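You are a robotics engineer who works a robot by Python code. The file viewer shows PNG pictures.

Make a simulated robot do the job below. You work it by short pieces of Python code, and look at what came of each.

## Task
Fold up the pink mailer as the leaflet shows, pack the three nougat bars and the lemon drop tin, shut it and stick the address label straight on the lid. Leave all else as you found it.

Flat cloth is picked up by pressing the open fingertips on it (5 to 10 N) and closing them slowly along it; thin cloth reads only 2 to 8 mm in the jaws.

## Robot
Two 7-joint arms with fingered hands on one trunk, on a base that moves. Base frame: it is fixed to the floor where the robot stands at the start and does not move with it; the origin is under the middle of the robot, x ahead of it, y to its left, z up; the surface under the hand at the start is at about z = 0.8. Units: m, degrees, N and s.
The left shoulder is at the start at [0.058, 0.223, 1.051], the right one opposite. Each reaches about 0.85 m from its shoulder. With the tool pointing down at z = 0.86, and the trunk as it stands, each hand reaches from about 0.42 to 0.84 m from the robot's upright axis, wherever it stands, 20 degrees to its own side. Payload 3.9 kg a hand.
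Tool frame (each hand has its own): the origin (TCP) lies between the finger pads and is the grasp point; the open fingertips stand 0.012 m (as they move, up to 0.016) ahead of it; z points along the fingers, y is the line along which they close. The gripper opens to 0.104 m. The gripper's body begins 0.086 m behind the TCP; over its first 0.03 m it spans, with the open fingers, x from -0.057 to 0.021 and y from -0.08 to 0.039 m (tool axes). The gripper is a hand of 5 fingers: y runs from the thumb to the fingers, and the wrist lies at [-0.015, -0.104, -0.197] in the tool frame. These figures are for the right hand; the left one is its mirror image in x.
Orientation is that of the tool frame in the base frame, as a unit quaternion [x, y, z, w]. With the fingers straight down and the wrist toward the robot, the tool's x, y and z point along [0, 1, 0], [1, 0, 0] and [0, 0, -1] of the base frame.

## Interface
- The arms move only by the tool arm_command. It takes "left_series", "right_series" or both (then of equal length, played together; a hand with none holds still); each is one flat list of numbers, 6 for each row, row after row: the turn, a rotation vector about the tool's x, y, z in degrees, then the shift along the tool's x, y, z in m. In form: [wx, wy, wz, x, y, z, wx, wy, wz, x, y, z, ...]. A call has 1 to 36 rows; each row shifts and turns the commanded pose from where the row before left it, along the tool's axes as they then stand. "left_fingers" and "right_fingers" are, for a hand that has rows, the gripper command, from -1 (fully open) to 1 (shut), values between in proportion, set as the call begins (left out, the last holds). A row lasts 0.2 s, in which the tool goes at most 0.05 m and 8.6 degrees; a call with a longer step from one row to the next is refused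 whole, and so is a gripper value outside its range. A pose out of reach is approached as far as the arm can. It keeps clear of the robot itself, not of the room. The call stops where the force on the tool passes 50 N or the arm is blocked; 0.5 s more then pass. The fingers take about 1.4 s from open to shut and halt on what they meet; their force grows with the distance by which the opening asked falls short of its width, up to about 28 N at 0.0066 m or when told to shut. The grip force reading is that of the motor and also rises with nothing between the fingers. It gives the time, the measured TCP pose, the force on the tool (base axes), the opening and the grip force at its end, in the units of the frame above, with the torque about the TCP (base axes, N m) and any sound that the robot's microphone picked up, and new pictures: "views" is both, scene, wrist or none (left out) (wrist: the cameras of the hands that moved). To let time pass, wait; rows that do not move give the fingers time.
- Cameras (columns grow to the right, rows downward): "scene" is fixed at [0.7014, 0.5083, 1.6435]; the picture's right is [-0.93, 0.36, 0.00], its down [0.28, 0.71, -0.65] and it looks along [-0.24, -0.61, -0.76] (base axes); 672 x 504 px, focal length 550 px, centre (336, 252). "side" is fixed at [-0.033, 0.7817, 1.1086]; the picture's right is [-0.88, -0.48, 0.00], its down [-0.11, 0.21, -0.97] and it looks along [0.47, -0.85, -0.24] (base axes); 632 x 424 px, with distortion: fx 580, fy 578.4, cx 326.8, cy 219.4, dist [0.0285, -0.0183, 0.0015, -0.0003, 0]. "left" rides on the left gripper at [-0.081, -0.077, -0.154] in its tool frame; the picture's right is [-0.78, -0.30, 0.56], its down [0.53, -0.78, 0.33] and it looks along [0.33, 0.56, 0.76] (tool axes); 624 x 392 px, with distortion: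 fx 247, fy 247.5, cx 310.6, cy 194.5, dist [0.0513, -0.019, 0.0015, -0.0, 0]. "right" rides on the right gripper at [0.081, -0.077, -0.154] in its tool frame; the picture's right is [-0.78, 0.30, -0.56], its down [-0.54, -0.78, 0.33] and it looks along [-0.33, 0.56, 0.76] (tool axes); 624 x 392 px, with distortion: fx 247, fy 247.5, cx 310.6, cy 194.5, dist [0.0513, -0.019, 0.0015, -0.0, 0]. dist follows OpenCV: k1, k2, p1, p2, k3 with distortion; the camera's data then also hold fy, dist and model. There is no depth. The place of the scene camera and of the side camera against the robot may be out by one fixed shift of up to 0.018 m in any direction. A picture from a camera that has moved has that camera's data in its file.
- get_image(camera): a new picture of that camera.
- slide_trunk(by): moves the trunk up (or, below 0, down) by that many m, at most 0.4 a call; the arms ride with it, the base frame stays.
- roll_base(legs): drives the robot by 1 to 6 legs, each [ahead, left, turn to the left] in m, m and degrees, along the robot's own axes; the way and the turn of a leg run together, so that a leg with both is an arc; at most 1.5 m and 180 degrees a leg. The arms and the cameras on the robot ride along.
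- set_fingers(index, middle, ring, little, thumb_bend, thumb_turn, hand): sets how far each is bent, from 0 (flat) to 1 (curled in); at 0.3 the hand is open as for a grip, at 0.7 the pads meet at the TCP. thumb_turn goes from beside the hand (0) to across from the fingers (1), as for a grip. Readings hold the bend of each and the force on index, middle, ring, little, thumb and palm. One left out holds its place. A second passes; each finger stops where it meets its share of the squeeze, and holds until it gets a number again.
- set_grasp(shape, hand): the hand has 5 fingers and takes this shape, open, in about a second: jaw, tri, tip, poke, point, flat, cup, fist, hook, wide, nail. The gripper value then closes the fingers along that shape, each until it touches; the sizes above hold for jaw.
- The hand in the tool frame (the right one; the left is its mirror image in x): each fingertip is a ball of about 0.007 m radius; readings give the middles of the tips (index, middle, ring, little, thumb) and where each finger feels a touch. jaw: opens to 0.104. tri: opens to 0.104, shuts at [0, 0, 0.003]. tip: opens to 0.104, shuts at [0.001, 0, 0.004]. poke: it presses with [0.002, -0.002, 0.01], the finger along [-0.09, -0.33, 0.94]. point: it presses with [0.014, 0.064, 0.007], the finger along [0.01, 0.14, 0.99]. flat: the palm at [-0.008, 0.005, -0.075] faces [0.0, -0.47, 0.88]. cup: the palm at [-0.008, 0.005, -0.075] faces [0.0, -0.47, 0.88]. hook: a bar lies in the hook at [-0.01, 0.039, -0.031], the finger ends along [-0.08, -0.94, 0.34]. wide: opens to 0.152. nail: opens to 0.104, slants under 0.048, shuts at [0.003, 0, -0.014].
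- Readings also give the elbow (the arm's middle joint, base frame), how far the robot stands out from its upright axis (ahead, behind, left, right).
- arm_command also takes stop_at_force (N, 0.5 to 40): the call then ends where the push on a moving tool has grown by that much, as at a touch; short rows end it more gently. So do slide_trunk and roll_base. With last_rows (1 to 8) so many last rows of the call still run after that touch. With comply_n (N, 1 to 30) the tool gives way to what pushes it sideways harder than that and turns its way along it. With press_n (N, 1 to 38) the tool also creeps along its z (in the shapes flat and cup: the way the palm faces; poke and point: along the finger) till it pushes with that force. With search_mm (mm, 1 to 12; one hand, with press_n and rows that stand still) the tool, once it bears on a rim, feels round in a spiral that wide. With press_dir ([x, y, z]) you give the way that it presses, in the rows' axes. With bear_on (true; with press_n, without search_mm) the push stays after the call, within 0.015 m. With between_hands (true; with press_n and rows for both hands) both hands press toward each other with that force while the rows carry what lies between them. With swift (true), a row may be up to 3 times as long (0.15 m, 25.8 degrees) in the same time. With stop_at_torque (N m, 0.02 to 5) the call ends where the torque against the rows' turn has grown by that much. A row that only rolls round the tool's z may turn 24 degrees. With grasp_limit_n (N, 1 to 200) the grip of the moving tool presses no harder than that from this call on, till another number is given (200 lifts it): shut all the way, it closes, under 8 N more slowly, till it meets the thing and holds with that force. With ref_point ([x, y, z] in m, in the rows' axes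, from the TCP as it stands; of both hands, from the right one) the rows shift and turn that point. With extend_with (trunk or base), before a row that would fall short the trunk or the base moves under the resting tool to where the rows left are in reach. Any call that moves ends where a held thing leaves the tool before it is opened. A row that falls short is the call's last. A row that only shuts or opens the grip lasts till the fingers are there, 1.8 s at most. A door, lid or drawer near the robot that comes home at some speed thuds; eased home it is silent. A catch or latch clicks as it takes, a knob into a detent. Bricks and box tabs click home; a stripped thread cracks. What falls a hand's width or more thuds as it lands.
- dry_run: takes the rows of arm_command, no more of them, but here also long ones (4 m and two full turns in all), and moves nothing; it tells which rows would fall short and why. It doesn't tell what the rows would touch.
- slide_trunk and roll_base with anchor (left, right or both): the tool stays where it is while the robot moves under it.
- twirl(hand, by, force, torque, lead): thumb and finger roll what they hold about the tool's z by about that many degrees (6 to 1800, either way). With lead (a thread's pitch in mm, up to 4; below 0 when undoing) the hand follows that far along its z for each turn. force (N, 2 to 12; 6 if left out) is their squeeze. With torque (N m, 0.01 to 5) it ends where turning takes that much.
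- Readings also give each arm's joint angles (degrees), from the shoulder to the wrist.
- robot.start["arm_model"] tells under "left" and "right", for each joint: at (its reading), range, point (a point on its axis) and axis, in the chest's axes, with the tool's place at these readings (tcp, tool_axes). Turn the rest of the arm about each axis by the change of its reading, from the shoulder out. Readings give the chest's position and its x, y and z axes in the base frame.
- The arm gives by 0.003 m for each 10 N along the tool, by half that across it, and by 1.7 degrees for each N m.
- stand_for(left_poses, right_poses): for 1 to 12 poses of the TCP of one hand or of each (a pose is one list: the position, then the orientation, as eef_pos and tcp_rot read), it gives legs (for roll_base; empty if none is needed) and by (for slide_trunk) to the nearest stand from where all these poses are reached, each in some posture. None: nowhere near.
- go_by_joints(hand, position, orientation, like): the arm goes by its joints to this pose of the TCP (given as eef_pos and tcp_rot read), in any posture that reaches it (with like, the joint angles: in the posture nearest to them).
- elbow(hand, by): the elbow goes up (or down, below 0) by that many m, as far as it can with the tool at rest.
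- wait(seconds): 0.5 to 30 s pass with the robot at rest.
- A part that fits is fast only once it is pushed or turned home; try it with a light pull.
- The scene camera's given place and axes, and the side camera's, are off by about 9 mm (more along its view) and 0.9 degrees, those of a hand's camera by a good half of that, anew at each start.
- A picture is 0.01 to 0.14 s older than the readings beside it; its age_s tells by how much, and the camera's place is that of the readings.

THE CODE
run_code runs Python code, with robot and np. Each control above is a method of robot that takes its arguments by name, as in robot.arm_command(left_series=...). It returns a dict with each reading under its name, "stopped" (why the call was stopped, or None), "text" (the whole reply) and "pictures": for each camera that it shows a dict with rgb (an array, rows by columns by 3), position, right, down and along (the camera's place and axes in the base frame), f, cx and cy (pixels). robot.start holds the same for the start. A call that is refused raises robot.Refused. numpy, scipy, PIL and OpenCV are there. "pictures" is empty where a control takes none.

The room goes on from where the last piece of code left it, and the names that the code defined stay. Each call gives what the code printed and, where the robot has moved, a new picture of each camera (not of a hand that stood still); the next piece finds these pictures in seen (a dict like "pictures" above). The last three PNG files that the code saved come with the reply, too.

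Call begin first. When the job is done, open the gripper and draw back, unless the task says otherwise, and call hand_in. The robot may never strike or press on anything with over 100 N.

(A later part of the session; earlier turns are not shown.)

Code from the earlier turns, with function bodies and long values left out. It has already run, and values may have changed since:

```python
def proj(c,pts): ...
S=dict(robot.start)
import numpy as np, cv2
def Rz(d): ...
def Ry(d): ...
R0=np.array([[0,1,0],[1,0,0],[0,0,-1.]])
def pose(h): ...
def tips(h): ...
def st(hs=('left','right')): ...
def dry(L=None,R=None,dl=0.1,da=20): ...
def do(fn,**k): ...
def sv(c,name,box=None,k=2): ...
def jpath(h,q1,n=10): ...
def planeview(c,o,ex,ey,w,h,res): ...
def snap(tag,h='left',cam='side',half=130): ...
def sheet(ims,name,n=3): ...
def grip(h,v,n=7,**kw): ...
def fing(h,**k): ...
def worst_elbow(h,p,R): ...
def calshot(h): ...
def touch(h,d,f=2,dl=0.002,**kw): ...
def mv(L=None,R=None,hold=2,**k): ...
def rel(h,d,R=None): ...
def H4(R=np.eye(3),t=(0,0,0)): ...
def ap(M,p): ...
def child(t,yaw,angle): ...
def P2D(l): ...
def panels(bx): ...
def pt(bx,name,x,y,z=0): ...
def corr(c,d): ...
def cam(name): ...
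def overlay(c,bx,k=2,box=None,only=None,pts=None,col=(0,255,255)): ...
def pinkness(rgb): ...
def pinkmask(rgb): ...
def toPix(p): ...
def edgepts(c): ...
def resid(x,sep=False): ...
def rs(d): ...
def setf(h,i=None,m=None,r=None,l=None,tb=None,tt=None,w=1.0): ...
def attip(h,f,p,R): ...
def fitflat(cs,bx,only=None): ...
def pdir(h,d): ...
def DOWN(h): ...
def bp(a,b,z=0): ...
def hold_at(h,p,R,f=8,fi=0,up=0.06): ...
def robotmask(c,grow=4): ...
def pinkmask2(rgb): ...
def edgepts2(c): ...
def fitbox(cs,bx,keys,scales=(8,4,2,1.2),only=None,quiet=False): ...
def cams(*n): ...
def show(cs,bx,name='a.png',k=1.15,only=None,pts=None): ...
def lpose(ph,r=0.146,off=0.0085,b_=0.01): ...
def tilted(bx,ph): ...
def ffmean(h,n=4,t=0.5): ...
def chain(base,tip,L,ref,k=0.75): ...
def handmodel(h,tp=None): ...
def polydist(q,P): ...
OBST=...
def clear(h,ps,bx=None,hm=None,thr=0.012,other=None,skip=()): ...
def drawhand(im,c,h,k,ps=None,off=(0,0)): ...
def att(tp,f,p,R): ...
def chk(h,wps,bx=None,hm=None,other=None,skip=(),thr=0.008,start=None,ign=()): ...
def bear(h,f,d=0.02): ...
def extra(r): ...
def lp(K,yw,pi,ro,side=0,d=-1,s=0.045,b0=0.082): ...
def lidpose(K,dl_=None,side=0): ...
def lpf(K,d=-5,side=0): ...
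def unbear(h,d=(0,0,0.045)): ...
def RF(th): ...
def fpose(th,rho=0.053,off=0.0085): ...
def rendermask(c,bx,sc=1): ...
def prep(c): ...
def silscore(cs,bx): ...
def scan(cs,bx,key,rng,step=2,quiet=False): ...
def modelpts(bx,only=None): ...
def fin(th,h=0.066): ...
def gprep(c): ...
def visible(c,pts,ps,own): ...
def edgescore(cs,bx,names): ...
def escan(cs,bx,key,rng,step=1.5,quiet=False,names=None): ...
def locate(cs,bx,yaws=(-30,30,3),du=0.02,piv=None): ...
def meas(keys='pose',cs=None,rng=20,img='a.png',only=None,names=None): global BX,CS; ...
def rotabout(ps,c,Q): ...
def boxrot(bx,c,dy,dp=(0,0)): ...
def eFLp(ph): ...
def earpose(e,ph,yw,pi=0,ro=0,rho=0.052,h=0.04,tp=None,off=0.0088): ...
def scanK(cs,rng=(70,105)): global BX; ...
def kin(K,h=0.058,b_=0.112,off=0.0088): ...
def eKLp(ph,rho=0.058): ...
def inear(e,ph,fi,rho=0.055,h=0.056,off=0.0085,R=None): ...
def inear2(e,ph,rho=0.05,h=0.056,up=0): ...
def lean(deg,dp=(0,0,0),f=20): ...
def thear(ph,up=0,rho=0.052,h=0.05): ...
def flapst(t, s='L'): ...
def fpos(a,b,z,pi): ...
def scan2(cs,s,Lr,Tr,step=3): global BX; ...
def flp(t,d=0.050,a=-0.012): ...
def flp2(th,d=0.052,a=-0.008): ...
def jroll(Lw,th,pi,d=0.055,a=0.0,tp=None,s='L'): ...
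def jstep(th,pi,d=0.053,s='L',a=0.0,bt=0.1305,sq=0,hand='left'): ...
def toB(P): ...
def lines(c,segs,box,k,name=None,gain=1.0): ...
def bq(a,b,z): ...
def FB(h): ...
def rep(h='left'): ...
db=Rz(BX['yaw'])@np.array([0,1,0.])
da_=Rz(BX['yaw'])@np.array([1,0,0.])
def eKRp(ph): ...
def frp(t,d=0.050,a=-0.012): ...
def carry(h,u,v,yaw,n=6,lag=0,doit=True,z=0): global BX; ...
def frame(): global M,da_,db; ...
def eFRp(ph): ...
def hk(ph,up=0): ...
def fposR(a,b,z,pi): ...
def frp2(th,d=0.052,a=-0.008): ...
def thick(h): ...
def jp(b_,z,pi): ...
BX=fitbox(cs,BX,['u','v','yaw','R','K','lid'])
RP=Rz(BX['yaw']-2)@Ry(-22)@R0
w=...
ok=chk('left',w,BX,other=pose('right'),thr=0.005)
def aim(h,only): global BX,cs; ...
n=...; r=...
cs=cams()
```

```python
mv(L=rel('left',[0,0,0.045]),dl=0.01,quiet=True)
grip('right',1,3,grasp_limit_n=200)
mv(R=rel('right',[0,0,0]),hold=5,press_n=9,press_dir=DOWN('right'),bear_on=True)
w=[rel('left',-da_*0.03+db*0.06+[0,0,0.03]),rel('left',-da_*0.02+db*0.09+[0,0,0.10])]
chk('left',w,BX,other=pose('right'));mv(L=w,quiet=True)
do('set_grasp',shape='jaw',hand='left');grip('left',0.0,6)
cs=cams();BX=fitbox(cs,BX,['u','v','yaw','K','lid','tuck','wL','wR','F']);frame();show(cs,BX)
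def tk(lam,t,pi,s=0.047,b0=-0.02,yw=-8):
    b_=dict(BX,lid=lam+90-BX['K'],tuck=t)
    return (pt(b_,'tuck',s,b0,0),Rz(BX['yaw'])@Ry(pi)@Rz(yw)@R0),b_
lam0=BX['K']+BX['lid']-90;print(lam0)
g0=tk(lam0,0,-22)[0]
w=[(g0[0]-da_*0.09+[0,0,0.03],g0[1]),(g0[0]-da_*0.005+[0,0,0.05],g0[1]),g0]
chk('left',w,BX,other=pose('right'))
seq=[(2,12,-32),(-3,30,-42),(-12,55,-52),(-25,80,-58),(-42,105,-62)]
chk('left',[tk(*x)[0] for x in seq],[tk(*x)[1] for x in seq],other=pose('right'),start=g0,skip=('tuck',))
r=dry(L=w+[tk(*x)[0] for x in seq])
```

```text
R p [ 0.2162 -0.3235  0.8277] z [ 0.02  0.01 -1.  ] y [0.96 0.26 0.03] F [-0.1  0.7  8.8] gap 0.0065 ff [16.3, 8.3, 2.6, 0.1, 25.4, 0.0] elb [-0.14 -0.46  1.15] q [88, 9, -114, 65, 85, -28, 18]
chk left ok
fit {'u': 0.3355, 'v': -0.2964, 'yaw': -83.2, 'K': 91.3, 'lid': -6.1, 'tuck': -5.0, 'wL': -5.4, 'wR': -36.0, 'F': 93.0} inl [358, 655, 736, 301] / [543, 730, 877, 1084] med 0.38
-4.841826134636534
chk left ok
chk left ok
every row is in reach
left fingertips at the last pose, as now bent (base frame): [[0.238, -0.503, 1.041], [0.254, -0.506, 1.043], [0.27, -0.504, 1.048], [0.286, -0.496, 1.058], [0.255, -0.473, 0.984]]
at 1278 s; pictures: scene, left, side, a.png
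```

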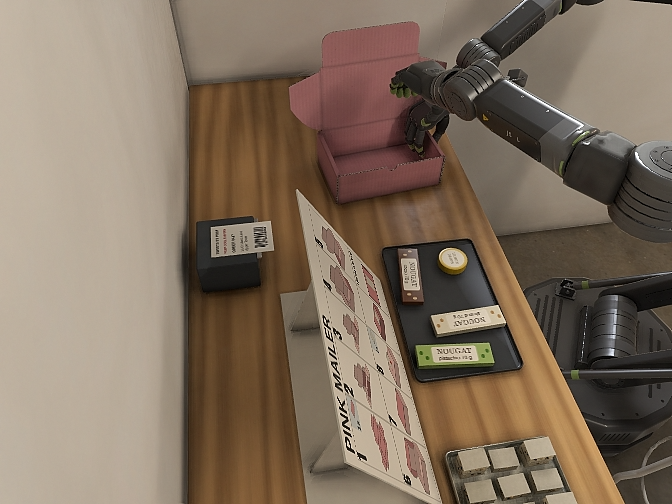

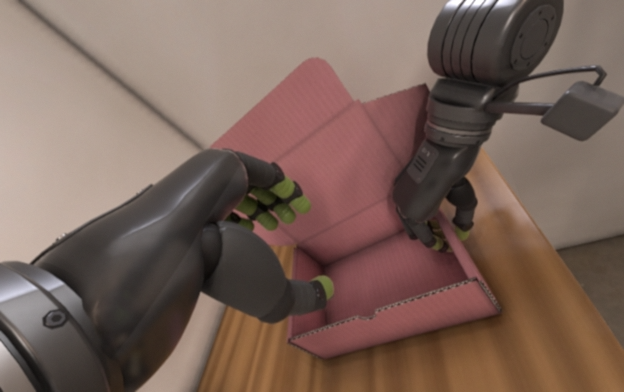

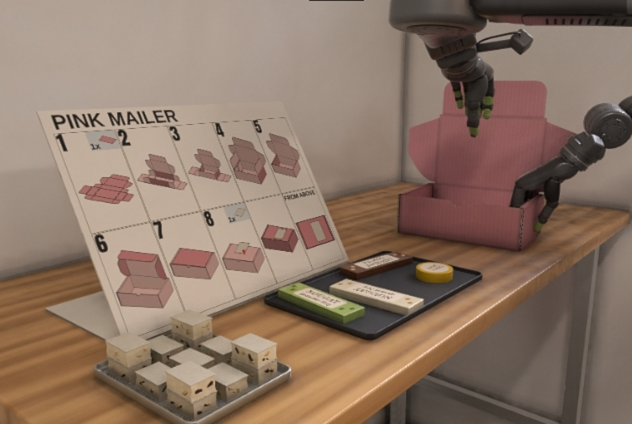

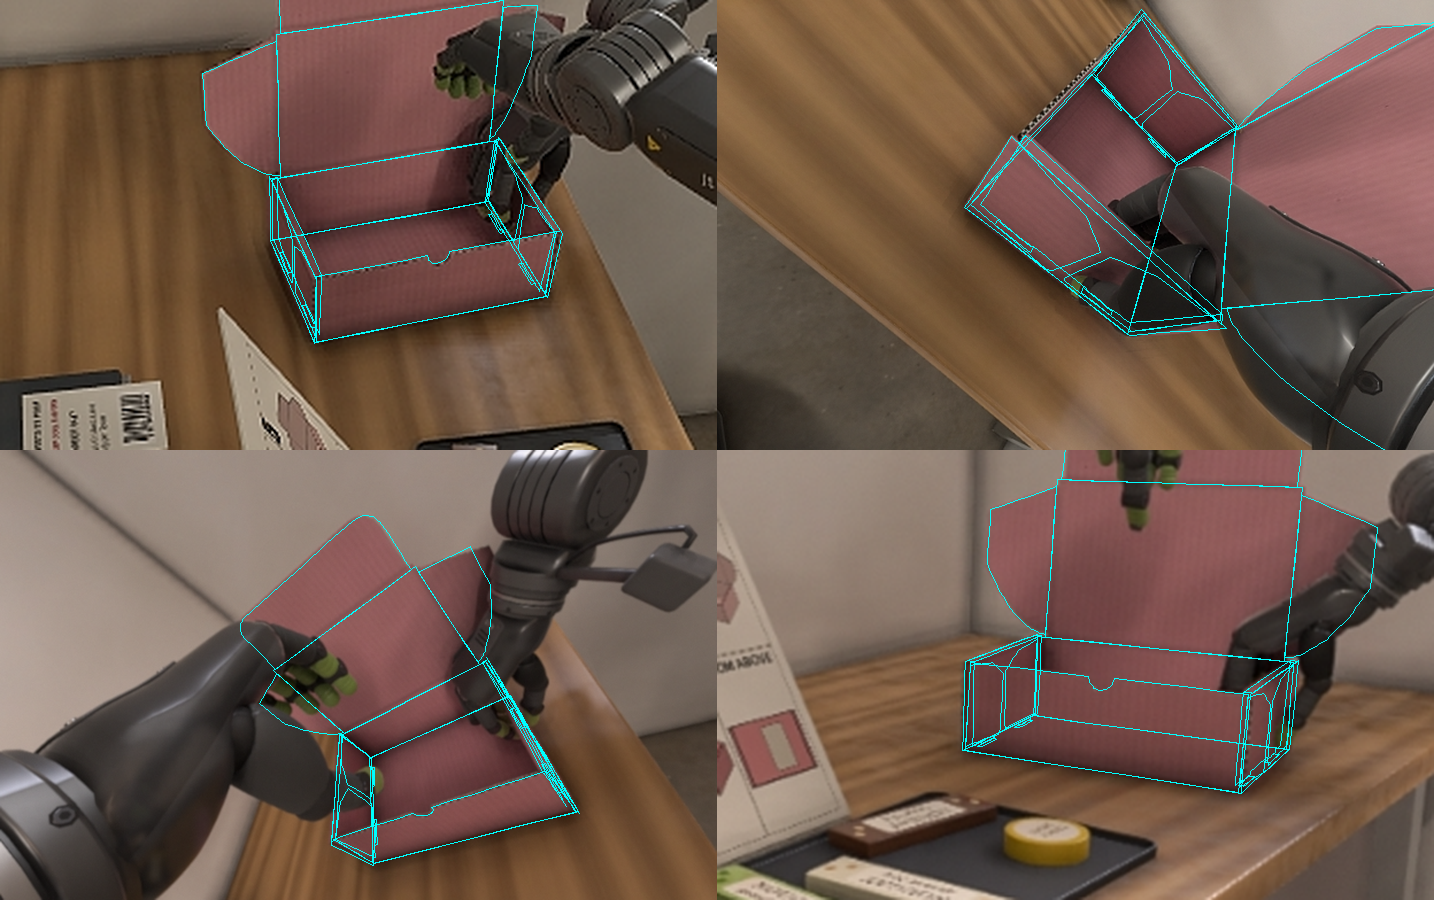

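```python
BX.update(wR=0,wL=0,F=90,tuck=-2)
g0=tk(lam0,-2,-22)[0]
w=[(g0[0]-da_*0.09+[0,0,0.03],g0[1]),(g0[0]-da_*0.005+[0,0,0.055],g0[1]),g0]
mv(L=w[:2],dl=0.02,quiet=True);mv(L=w[2],dl=0.01)
r=grip('left',1,8,grasp_limit_n=200);extra(r);rep('left')
mv(L=tk(0,14,-34)[0],dl=0.003,da=2,hold=3);rep('left')
def scanLT(cs,lr,tr,step=3):
    global BX
    best=None
    for l in np.arange(lr[0],lr[1]+.1,2.):
        sc=edgescore(cs,dict(BX,lid=l),['lid','wL','wR'])
        for t in np.arange(tr[0],tr[1]+.1,step):
            x=sc+edgescore(cs,dict(BX,lid=l,tuck=t),['tuck'])
            if best is None or x>best[0]:best=(x,l,t)
    BX.update(lid=best[1],tuck=best[2]);print('lid,tuck',np.round(best,1))
cs=cams();scanLT(cs,(-12,10),(-15,36));show(cs,BX);st(['right'])
```

```text
L p [ 0.3271 -0.392   1.0759] z [ 0.05 -0.37 -0.93] y [-0.02 -0.93  0.37] F [-0.2 -0.7  0. ] gap 0.0516 ff [0.0, 0.0, 0.1, 0.1, 0.0, 0.0] elb [0.13 0.   1.2 ] q [95, 14, -85, 35, 129, -51, -54]
gap 0.0 ff [14.8, 6.4, 4.6, 2.7, 29.4, 0.1] Fbox [-1.   0.   0.4] tipsB [[0.0974, -0.0284, 0.2723], [0.0976, -0.0079, 0.2738], [0.0854, -0.0211, 0.2695]] touch [[-0.0083, -0.0002, 0.0025], [0.0117, -0.0023, 0.0003], [0.0266, -0.0043, -0.001], [0.0413, -0.001, -0.0142], [-0.0008, -0.0055, 0.0039]]
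L p [ 0.3226 -0.3621  1.0742] z [ 0.06 -0.55 -0.83] y [-0.04 -0.83  0.55] F [ 0.3 -0.1  0.3] gap 0.0 ff [11.8, 8.0, 5.6, 3.1, 29.1, 0.1] elb [0.15 0.08 1.16] q [87, 27, -78, 55, 131, -40, -59]
gap 0.0 ff [11.8, 8.0, 5.6, 3.1, 29.1, 0.1] Fbox [0.2 0.3 0.3] tipsB [[0.0687, -0.0254, 0.2719], [0.0679, -0.0106, 0.2722], [0.0571, -0.0207, 0.2666]] touch [[-0.0056, -0.0004, 0.0024], [0.0088, -0.0019, 0.0012], [0.028, -0.0038, -0.0013], [0.0418, -0.0008, -0.014], [0.0002, -0.0054, 0.0035]]
lid,tuck [49.6  0.  12. ]
R p [ 0.2182 -0.3223  0.8291] z [ 0.02  0.01 -1.  ] y [0.96 0.26 0.03] F [-1.2  1.6  8.2] gap 0.0059 ff [13.6, 6.8, 4.6, 0.1, 25.8, 0.1] elb [-0.15 -0.46  1.14] q [88, 9, -115, 66, 84, -28, 19]
at 1290 s; pictures: scene, left, side, a.png
```

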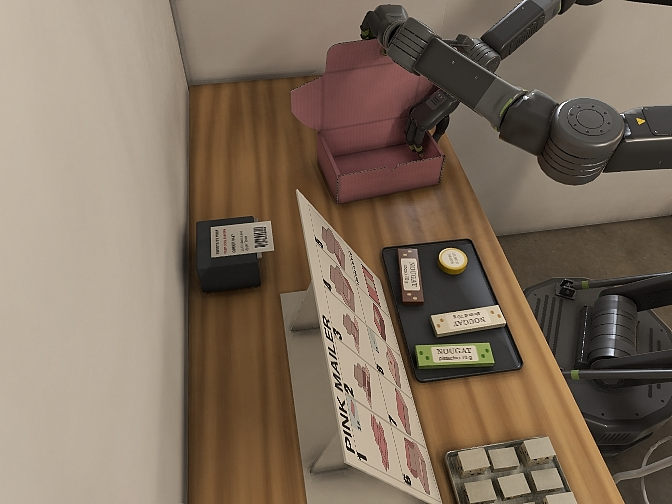

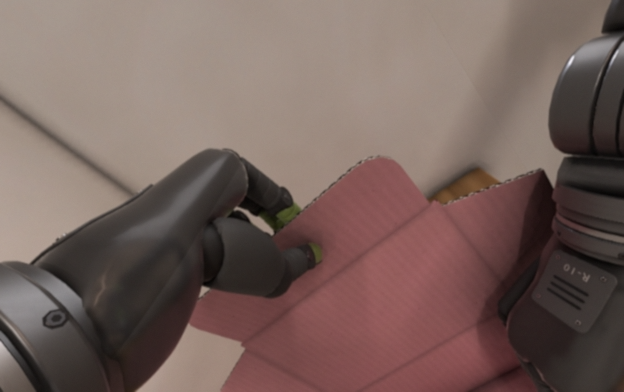

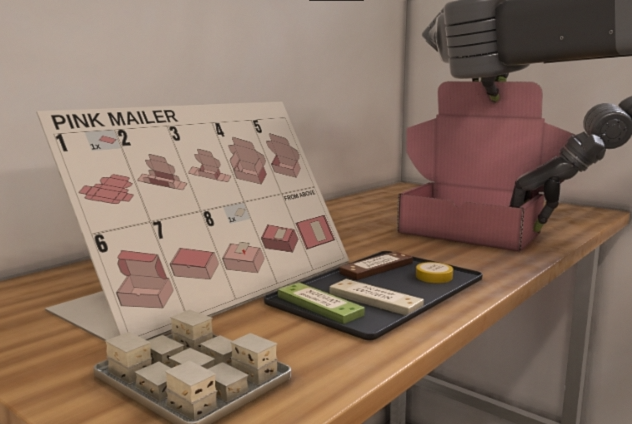

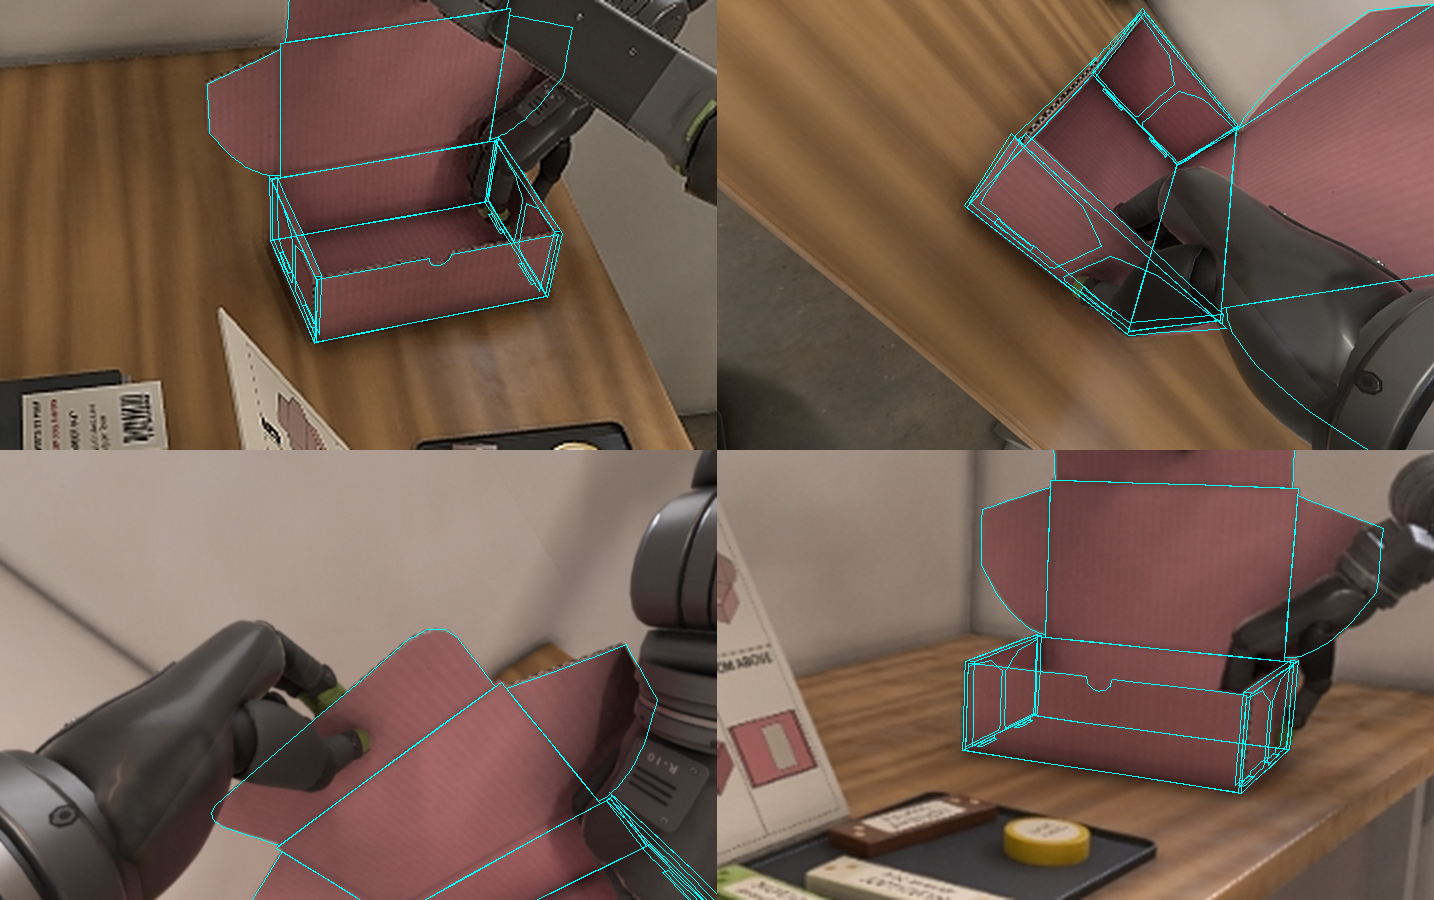

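```python
pp=np.array([0,-0.0035,0.003]);Pm=pose('left')[0]+pose('left')[1]@pp
Mt=panels(BX)['tuck'][0];q=(Pm-Mt[:3,3])@Mt[:3,:3];print('pinch in tuck frame',q.round(4))
def tk2(lam,t,pi,yw=-8):
    b_=dict(BX,lid=lam+90-BX['K'],tuck=t);R=Rz(BX['yaw'])@Ry(pi)@Rz(yw)@R0
    return (pt(b_,'tuck',q[0],q[1],0)-R@pp,R),b_
seq=[(-1,22,-40),(-3,33,-46),(-7,45,-52),(-12,57,-56)]
r=mv(L=[tk2(*x)[0] for x in seq],dl=0.003,da=2,hold=2,stop_at_force=18);rep('left')
cs=cams();scanLT(cs,(-22,4),(25,75));show(cs,BX);st(['right'])
```

```text
pinch in tuck frame [ 0.041  -0.0202  0.0004]
L p [ 0.3263 -0.374   1.0647] z [ 0.1  -0.83 -0.55] y [-0.08 -0.56  0.82] F [0.4 0.7 6.1] gap 0.0 ff [12.0, 7.9, 9.6, 3.3, 30.6, 0.1] elb [0.13 0.07 1.06] q [67, 24, -51, 54, 141, -37, -89]
  err left [0.0021 0.0015 0.0044] 0.5
gap 0.0 ff [12.0, 7.9, 9.6, 3.3, 30.6, 0.1] Fbox [-0.6  0.5  6.1] tipsB [[0.0818, -0.0246, 0.2632], [0.08, -0.0076, 0.2647], [0.0724, -0.0169, 0.2546]] touch [[-0.0066, -0.0002, 0.0031], [0.0109, -0.0017, 0.0002], [0.0283, -0.0034, -0.0007], [0.0417, -0.0029, -0.0137], [0.0012, -0.005, 0.0045]]
lid,tuck [ 47.1 -10.   49. ]
R p [ 0.2167 -0.3242  0.8285] z [ 0.03  0.01 -1.  ] y [0.97 0.26 0.03] F [ 1.4 -1.6  8.2] gap 0.0068 ff [14.8, 8.0, 3.3, 0.4, 24.8, 0.0] elb [-0.15 -0.46  1.15] q [88, 9, -115, 65, 84, -28, 18]
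at 1294 s; pictures: scene, left, side, a.png
```

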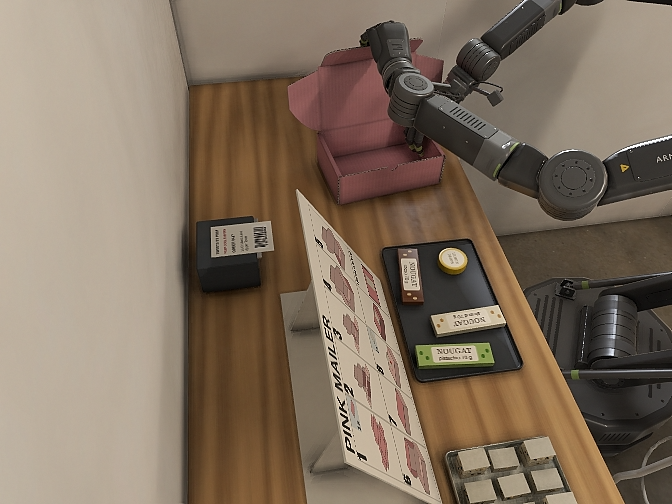

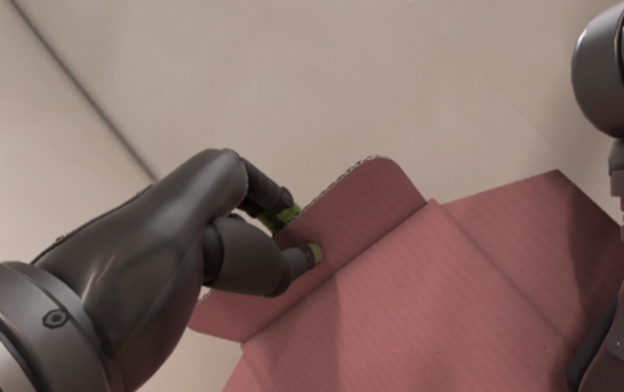

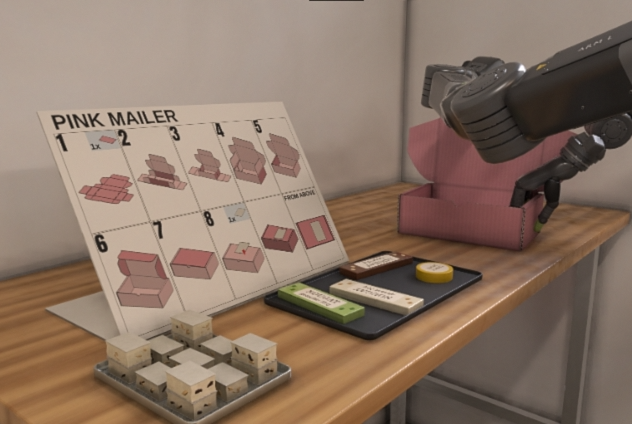

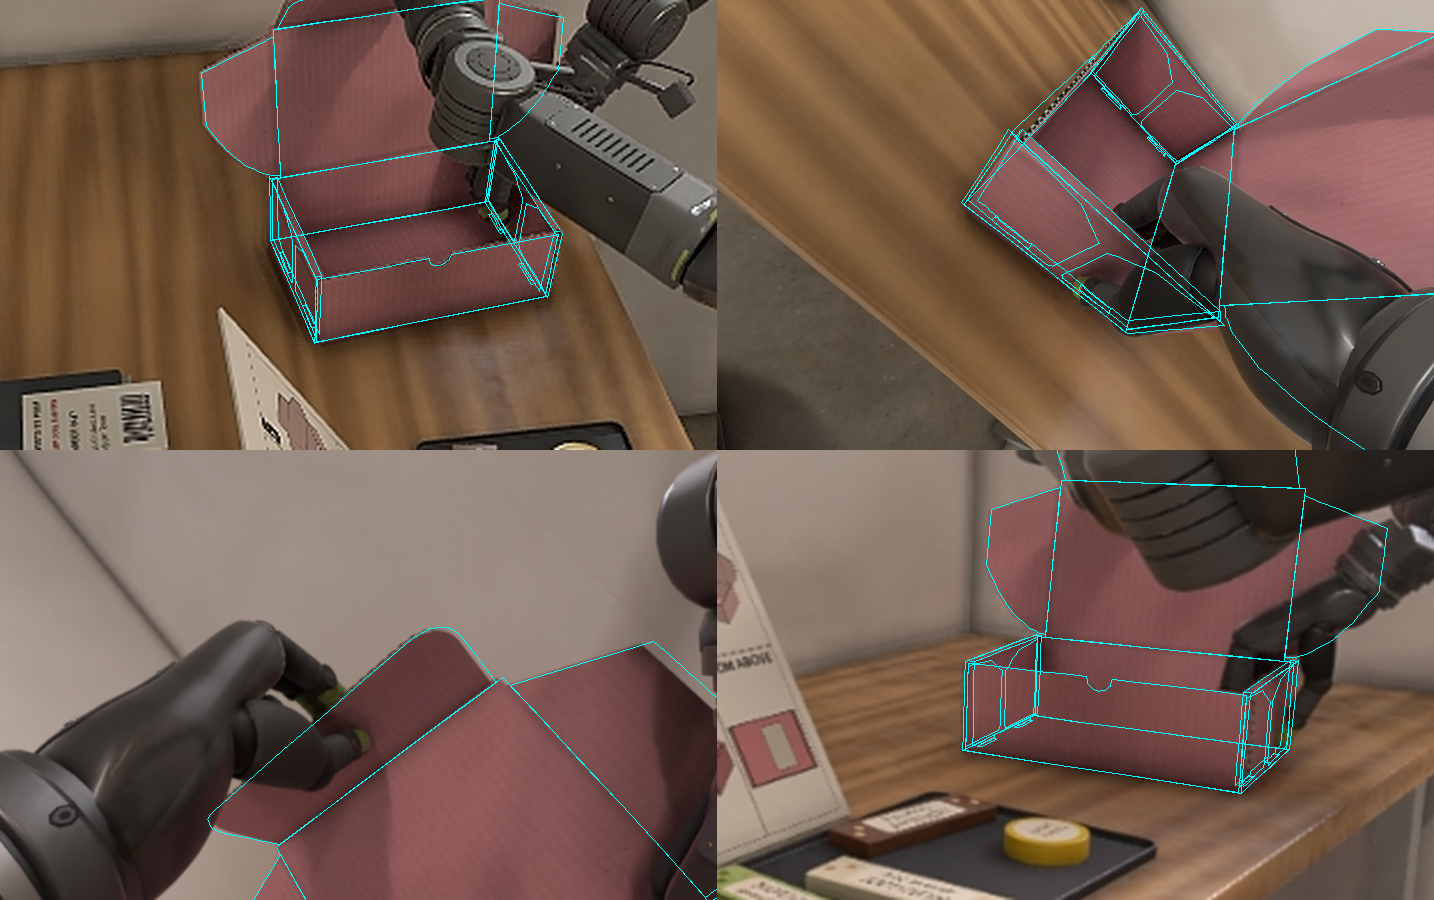

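```python
import inspect
cs=cams(); show(cs,BX,'a.png'); st()
print(q,pp)
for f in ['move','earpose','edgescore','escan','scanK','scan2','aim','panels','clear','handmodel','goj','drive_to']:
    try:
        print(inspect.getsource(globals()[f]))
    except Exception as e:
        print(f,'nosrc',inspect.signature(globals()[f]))
print(OBST)
```

```text
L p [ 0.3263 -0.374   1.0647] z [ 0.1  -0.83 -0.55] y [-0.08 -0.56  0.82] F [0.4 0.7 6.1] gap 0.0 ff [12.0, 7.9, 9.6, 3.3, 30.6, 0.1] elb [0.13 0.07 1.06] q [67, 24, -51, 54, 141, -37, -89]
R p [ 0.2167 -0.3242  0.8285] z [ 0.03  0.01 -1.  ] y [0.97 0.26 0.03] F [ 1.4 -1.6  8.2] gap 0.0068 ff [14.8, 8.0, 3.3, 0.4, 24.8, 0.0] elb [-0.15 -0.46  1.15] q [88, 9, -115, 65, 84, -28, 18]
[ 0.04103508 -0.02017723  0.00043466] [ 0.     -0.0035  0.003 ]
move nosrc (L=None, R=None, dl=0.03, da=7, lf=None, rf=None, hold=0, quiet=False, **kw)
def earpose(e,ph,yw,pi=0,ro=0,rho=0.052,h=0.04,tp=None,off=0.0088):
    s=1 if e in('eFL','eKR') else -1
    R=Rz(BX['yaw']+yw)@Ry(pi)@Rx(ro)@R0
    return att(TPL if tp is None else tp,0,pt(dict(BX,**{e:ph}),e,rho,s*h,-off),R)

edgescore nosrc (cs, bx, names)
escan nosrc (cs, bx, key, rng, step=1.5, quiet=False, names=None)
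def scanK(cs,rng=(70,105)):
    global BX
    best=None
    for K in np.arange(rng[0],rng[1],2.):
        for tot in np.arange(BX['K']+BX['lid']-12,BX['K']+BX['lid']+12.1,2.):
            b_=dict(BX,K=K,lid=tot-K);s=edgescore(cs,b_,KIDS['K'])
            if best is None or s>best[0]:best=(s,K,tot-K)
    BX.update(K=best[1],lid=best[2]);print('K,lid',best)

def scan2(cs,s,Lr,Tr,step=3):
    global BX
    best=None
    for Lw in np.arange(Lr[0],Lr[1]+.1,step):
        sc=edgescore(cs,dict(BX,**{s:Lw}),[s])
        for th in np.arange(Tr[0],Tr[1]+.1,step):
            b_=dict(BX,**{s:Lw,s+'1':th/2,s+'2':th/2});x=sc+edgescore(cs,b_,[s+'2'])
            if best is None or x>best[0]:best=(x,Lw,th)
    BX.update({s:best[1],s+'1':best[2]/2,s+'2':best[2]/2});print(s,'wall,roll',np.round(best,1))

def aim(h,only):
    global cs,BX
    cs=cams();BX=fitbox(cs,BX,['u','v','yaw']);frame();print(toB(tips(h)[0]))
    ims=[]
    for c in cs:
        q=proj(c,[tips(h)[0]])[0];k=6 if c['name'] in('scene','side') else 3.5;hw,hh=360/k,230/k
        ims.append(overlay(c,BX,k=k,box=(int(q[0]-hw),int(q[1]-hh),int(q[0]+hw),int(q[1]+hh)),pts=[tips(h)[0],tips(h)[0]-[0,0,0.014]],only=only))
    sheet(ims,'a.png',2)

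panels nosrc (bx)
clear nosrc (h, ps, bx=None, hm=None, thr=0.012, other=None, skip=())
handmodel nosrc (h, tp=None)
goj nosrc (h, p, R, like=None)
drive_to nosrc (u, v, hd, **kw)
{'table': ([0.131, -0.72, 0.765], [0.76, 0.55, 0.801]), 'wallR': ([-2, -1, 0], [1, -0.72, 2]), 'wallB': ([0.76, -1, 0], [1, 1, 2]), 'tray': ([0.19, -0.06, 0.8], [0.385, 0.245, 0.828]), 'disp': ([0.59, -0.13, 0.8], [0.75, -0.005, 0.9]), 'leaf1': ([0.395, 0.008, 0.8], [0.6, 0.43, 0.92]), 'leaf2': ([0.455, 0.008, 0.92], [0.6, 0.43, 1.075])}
at 1294 s; pictures: a.png
```

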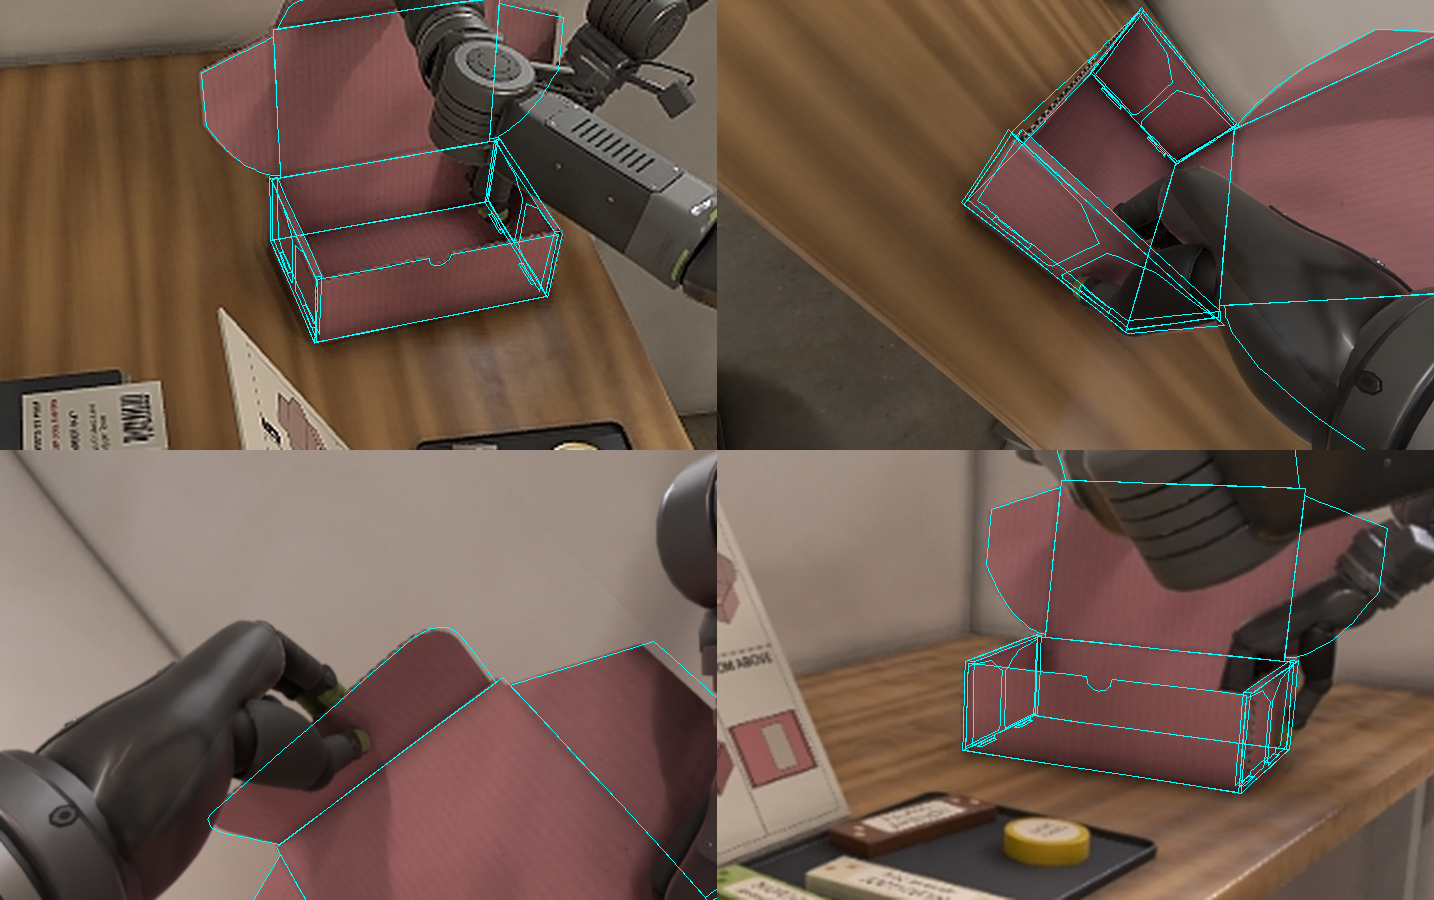

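```python
W=[(-18,68,-60),(-25,82,-62)]
dry(L=[tk2(*x)[0] for x in W])
chk('left',[tk2(*x)[0] for x in W],None,other=pose('right'))
mv(L=[tk2(*x)[0] for x in W],dl=0.003,da=2,stop_at_force=18)
cs=cams();scanLT(cs,(-36,-10),(55,95));show(cs,BX,'a.png');st()
```

```text
every row is in reach
left fingertips at the last pose, as now bent (base frame): [[0.242, -0.461, 1.039], [0.259, -0.46, 1.04], [0.278, -0.46, 1.041], [0.291, -0.452, 1.05], [0.25, -0.454, 1.029]]
chk left ok
L p [ 0.3291 -0.4033  1.0428] z [ 0.11 -0.88 -0.46] y [-0.08 -0.47  0.88] F [3.4 0.2 5.3] gap 0.0 ff [12.2, 11.5, 3.9, 0.9, 23.6, 0.1] elb [0.11 0.03 1.04] q [63, 14, -40, 43, 140, -42, -101]
  err left [ 0.0018 -0.0017  0.    ] 0.6
lid,tuck [ 44.6 -26.   82. ]
L p [ 0.3291 -0.4033  1.0428] z [ 0.11 -0.88 -0.46] y [-0.08 -0.47  0.88] F [3.4 0.2 5.3] gap 0.0 ff [12.2, 11.5, 3.9, 0.9, 23.6, 0.1] elb [0.11 0.03 1.04] q [63, 14, -40, 43, 140, -42, -101]
R p [ 0.2167 -0.3243  0.8286] z [ 0.02  0.01 -1.  ] y [0.97 0.26 0.03] F [ 0.1 -1.1  9.7] gap 0.0062 ff [14.8, 8.0, 2.9, 0.2, 25.6, 0.0] elb [-0.15 -0.46  1.15] q [88, 9, -115, 65, 84, -28, 18]
at 1297 s; pictures: scene, left, side, a.png
```

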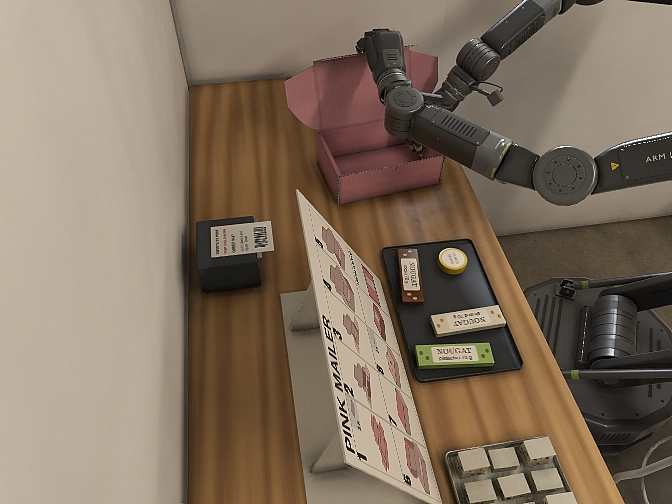

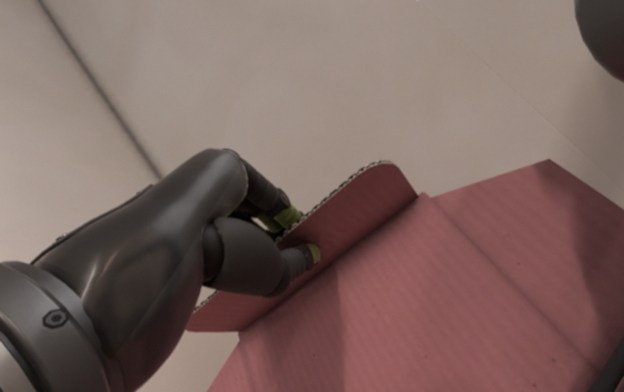

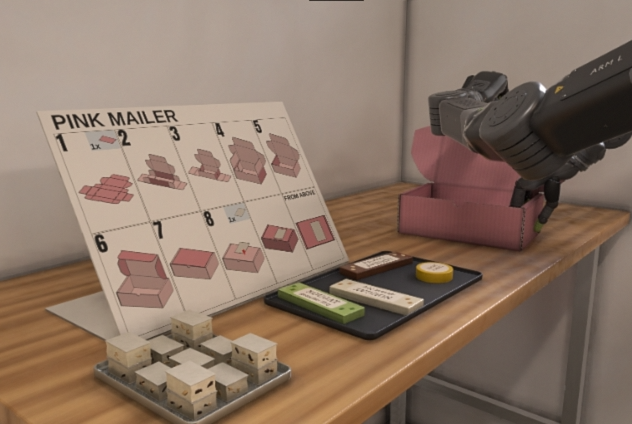

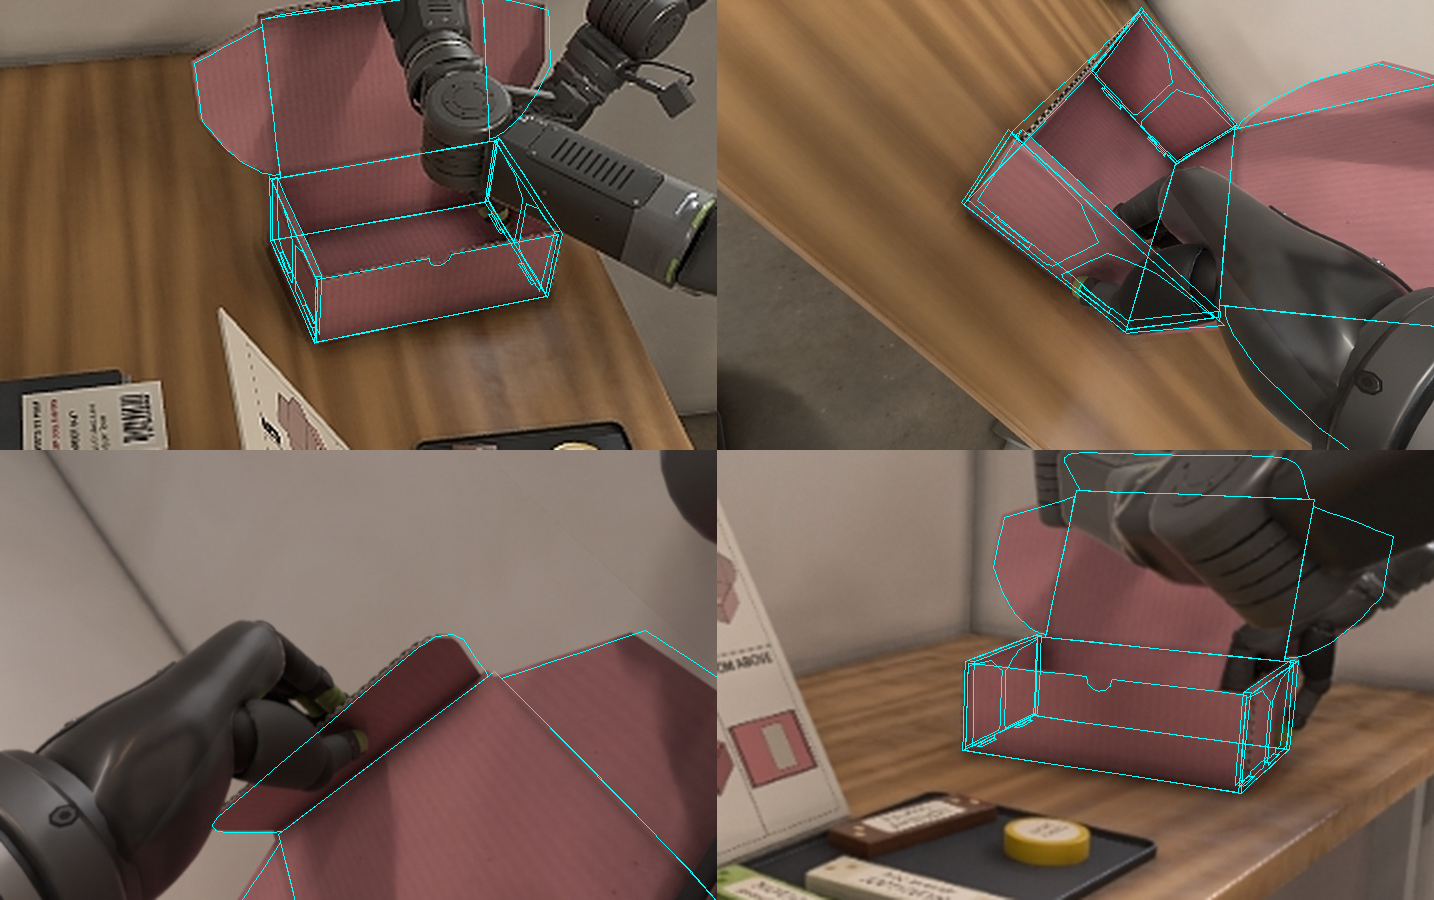

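```python
W=[(-34,94,-63),(-42,105,-64)]
dry(L=[tk2(*x)[0] for x in W])
chk('left',[tk2(*x)[0] for x in W],None,other=pose('right'))
for x in W: print(clear('right',pose('right'),tk2(*x)[1],thr=0.012))
mv(L=[tk2(*x)[0] for x in W],dl=0.003,da=2,stop_at_force=18)
cs=cams();scanLT(cs,(-52,-26),(80,120));show(cs,BX,'a.png');st()
```

```text
every row is in reach
left fingertips at the last pose, as now bent (base frame): [[0.241, -0.494, 1.011], [0.255, -0.493, 1.012], [0.271, -0.492, 1.014], [0.288, -0.483, 1.021], [0.247, -0.487, 1.002]]
chk left ok
[(-4, 'indexD', 'R2'), (-3, 'middleD', 'R2'), (-2, 'ringD', 'R2'), (-2, 'thumbD', 'R'), (-1, 'littleD', 'R2'), (-1, 'thumbD', 'eKR'), (1, 'indexD', 'eKR')]
[(-4, 'indexD', 'R2'), (-3, 'middleD', 'R2'), (-2, 'ringD', 'R2'), (-2, 'thumbD', 'R'), (-1, 'littleD', 'R2'), (-1, 'thumbD', 'eKR'), (1, 'indexD', 'eKR')]
L p [ 0.3305 -0.4376  1.0141] z [ 0.1  -0.89 -0.44] y [-0.08 -0.44  0.89] F [ 3.5 -0.8  5.3] gap 0.0 ff [16.0, 9.8, 2.0, 0.0, 22.8, 0.1] elb [ 0.09 -0.04  1.08] q [70, 2, -34, 15, 143, -55, -117]
  err left [-0.001  -0.0017 -0.0005] 0.3
lid,tuck [ 38.9 -38.  110. ]
L p [ 0.3305 -0.4376  1.0141] z [ 0.1  -0.89 -0.44] y [-0.08 -0.44  0.89] F [ 3.5 -0.8  5.3] gap 0.0 ff [16.0, 9.8, 2.0, 0.0, 22.8, 0.1] elb [ 0.09 -0.04  1.08] q [70, 2, -34, 15, 143, -55, -117]
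R p [ 0.2178 -0.3263  0.828 ] z [ 0.02  0.01 -1.  ] y [0.97 0.26 0.03] F [-0.2 -0.5  8.4] gap 0.0058 ff [14.1, 7.8, 2.6, 0.1, 23.8, 0.1] elb [-0.15 -0.46  1.15] q [88, 9, -115, 65, 84, -28, 19]
at 1301 s; pictures: scene, left, side, a.png
```

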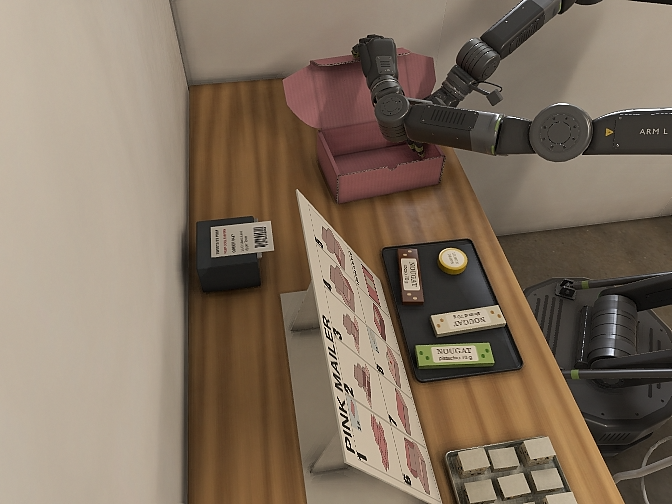

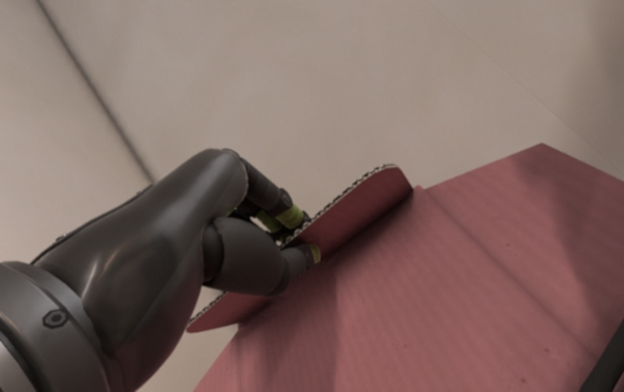

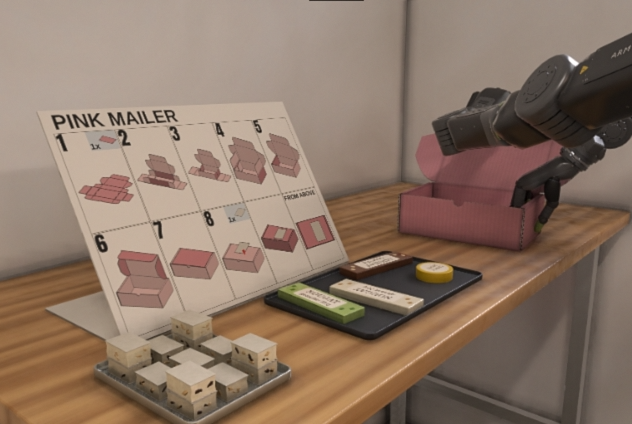

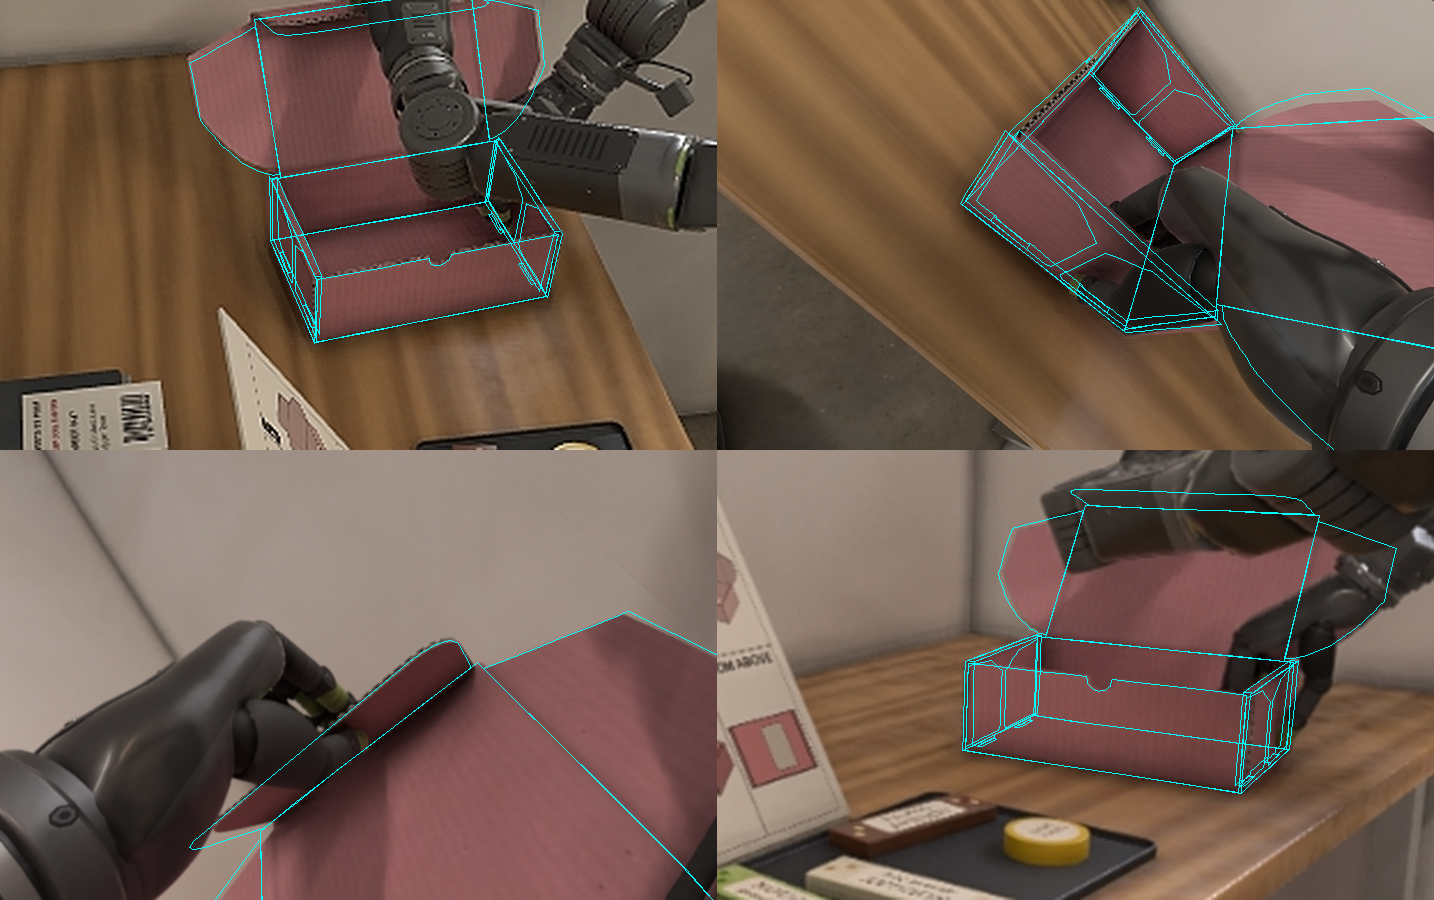

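```python
do(robot.wait,seconds=6)
W=[(-34,95,-63),(-25,84,-62)]
mv(L=[tk2(*x)[0] for x in W],dl=0.004,da=2,stop_at_force=18)
grip('left',0.3,n=6); st()
cs=cams();scanLT(cs,(-42,-6),(60,110));show(cs,BX,'a.png')
```

```text
Traceback (most recent call last):
  File "code161", line 1, in <module>
    do(robot.wait,seconds=6)
    ~~^^^^^^^^^^^^^^^^^^^^^^
TypeError: attribute name must be string, not 'function'
at 1301 s; pictures: none, as the robot has not moved
```

```python
do('wait',seconds=6)
W=[(-34,95,-63),(-25,84,-62)]
mv(L=[tk2(*x)[0] for x in W],dl=0.004,da=2,stop_at_force=18)
grip('left',0.3,n=6); st()
cs=cams();scanLT(cs,(-42,-6),(60,110));show(cs,BX,'a.png')
```

```text
L p [ 0.3273 -0.4028  1.0366] z [ 0.11 -0.87 -0.48] y [-0.08 -0.49  0.87] F [ 1.1 -0.2  0.1] gap 0.0 ff [12.3, 10.1, 1.7, 0.1, 23.3, 0.1] elb [0.1  0.03 1.04] q [63, 14, -39, 43, 137, -43, -100]
  err left [ 0.0001 -0.002  -0.005 ] 0.6
L p [ 0.3273 -0.4028  1.0368] z [ 0.11 -0.87 -0.48] y [-0.08 -0.49  0.87] F [-0.9 -0.3 -0.8] gap 0.0349 ff [0.0, 0.1, 0.0, 0.1, 0.1, 0.1] elb [0.1  0.03 1.04] q [63, 14, -39, 43, 137, -43, -100]
R p [ 0.2169 -0.3234  0.8276] z [ 0.03  0.01 -1.  ] y [0.96 0.26 0.03] F [-1.   1.4  8.2] gap 0.0061 ff [16.9, 6.4, 2.4, 0.1, 26.3, 0.0] elb [-0.15 -0.46  1.15] q [88, 9, -115, 65, 84, -28, 19]
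lid,tuck [ 34.7 -22.   87. ]
at 1313 s; pictures: scene, left, side, a.png
```

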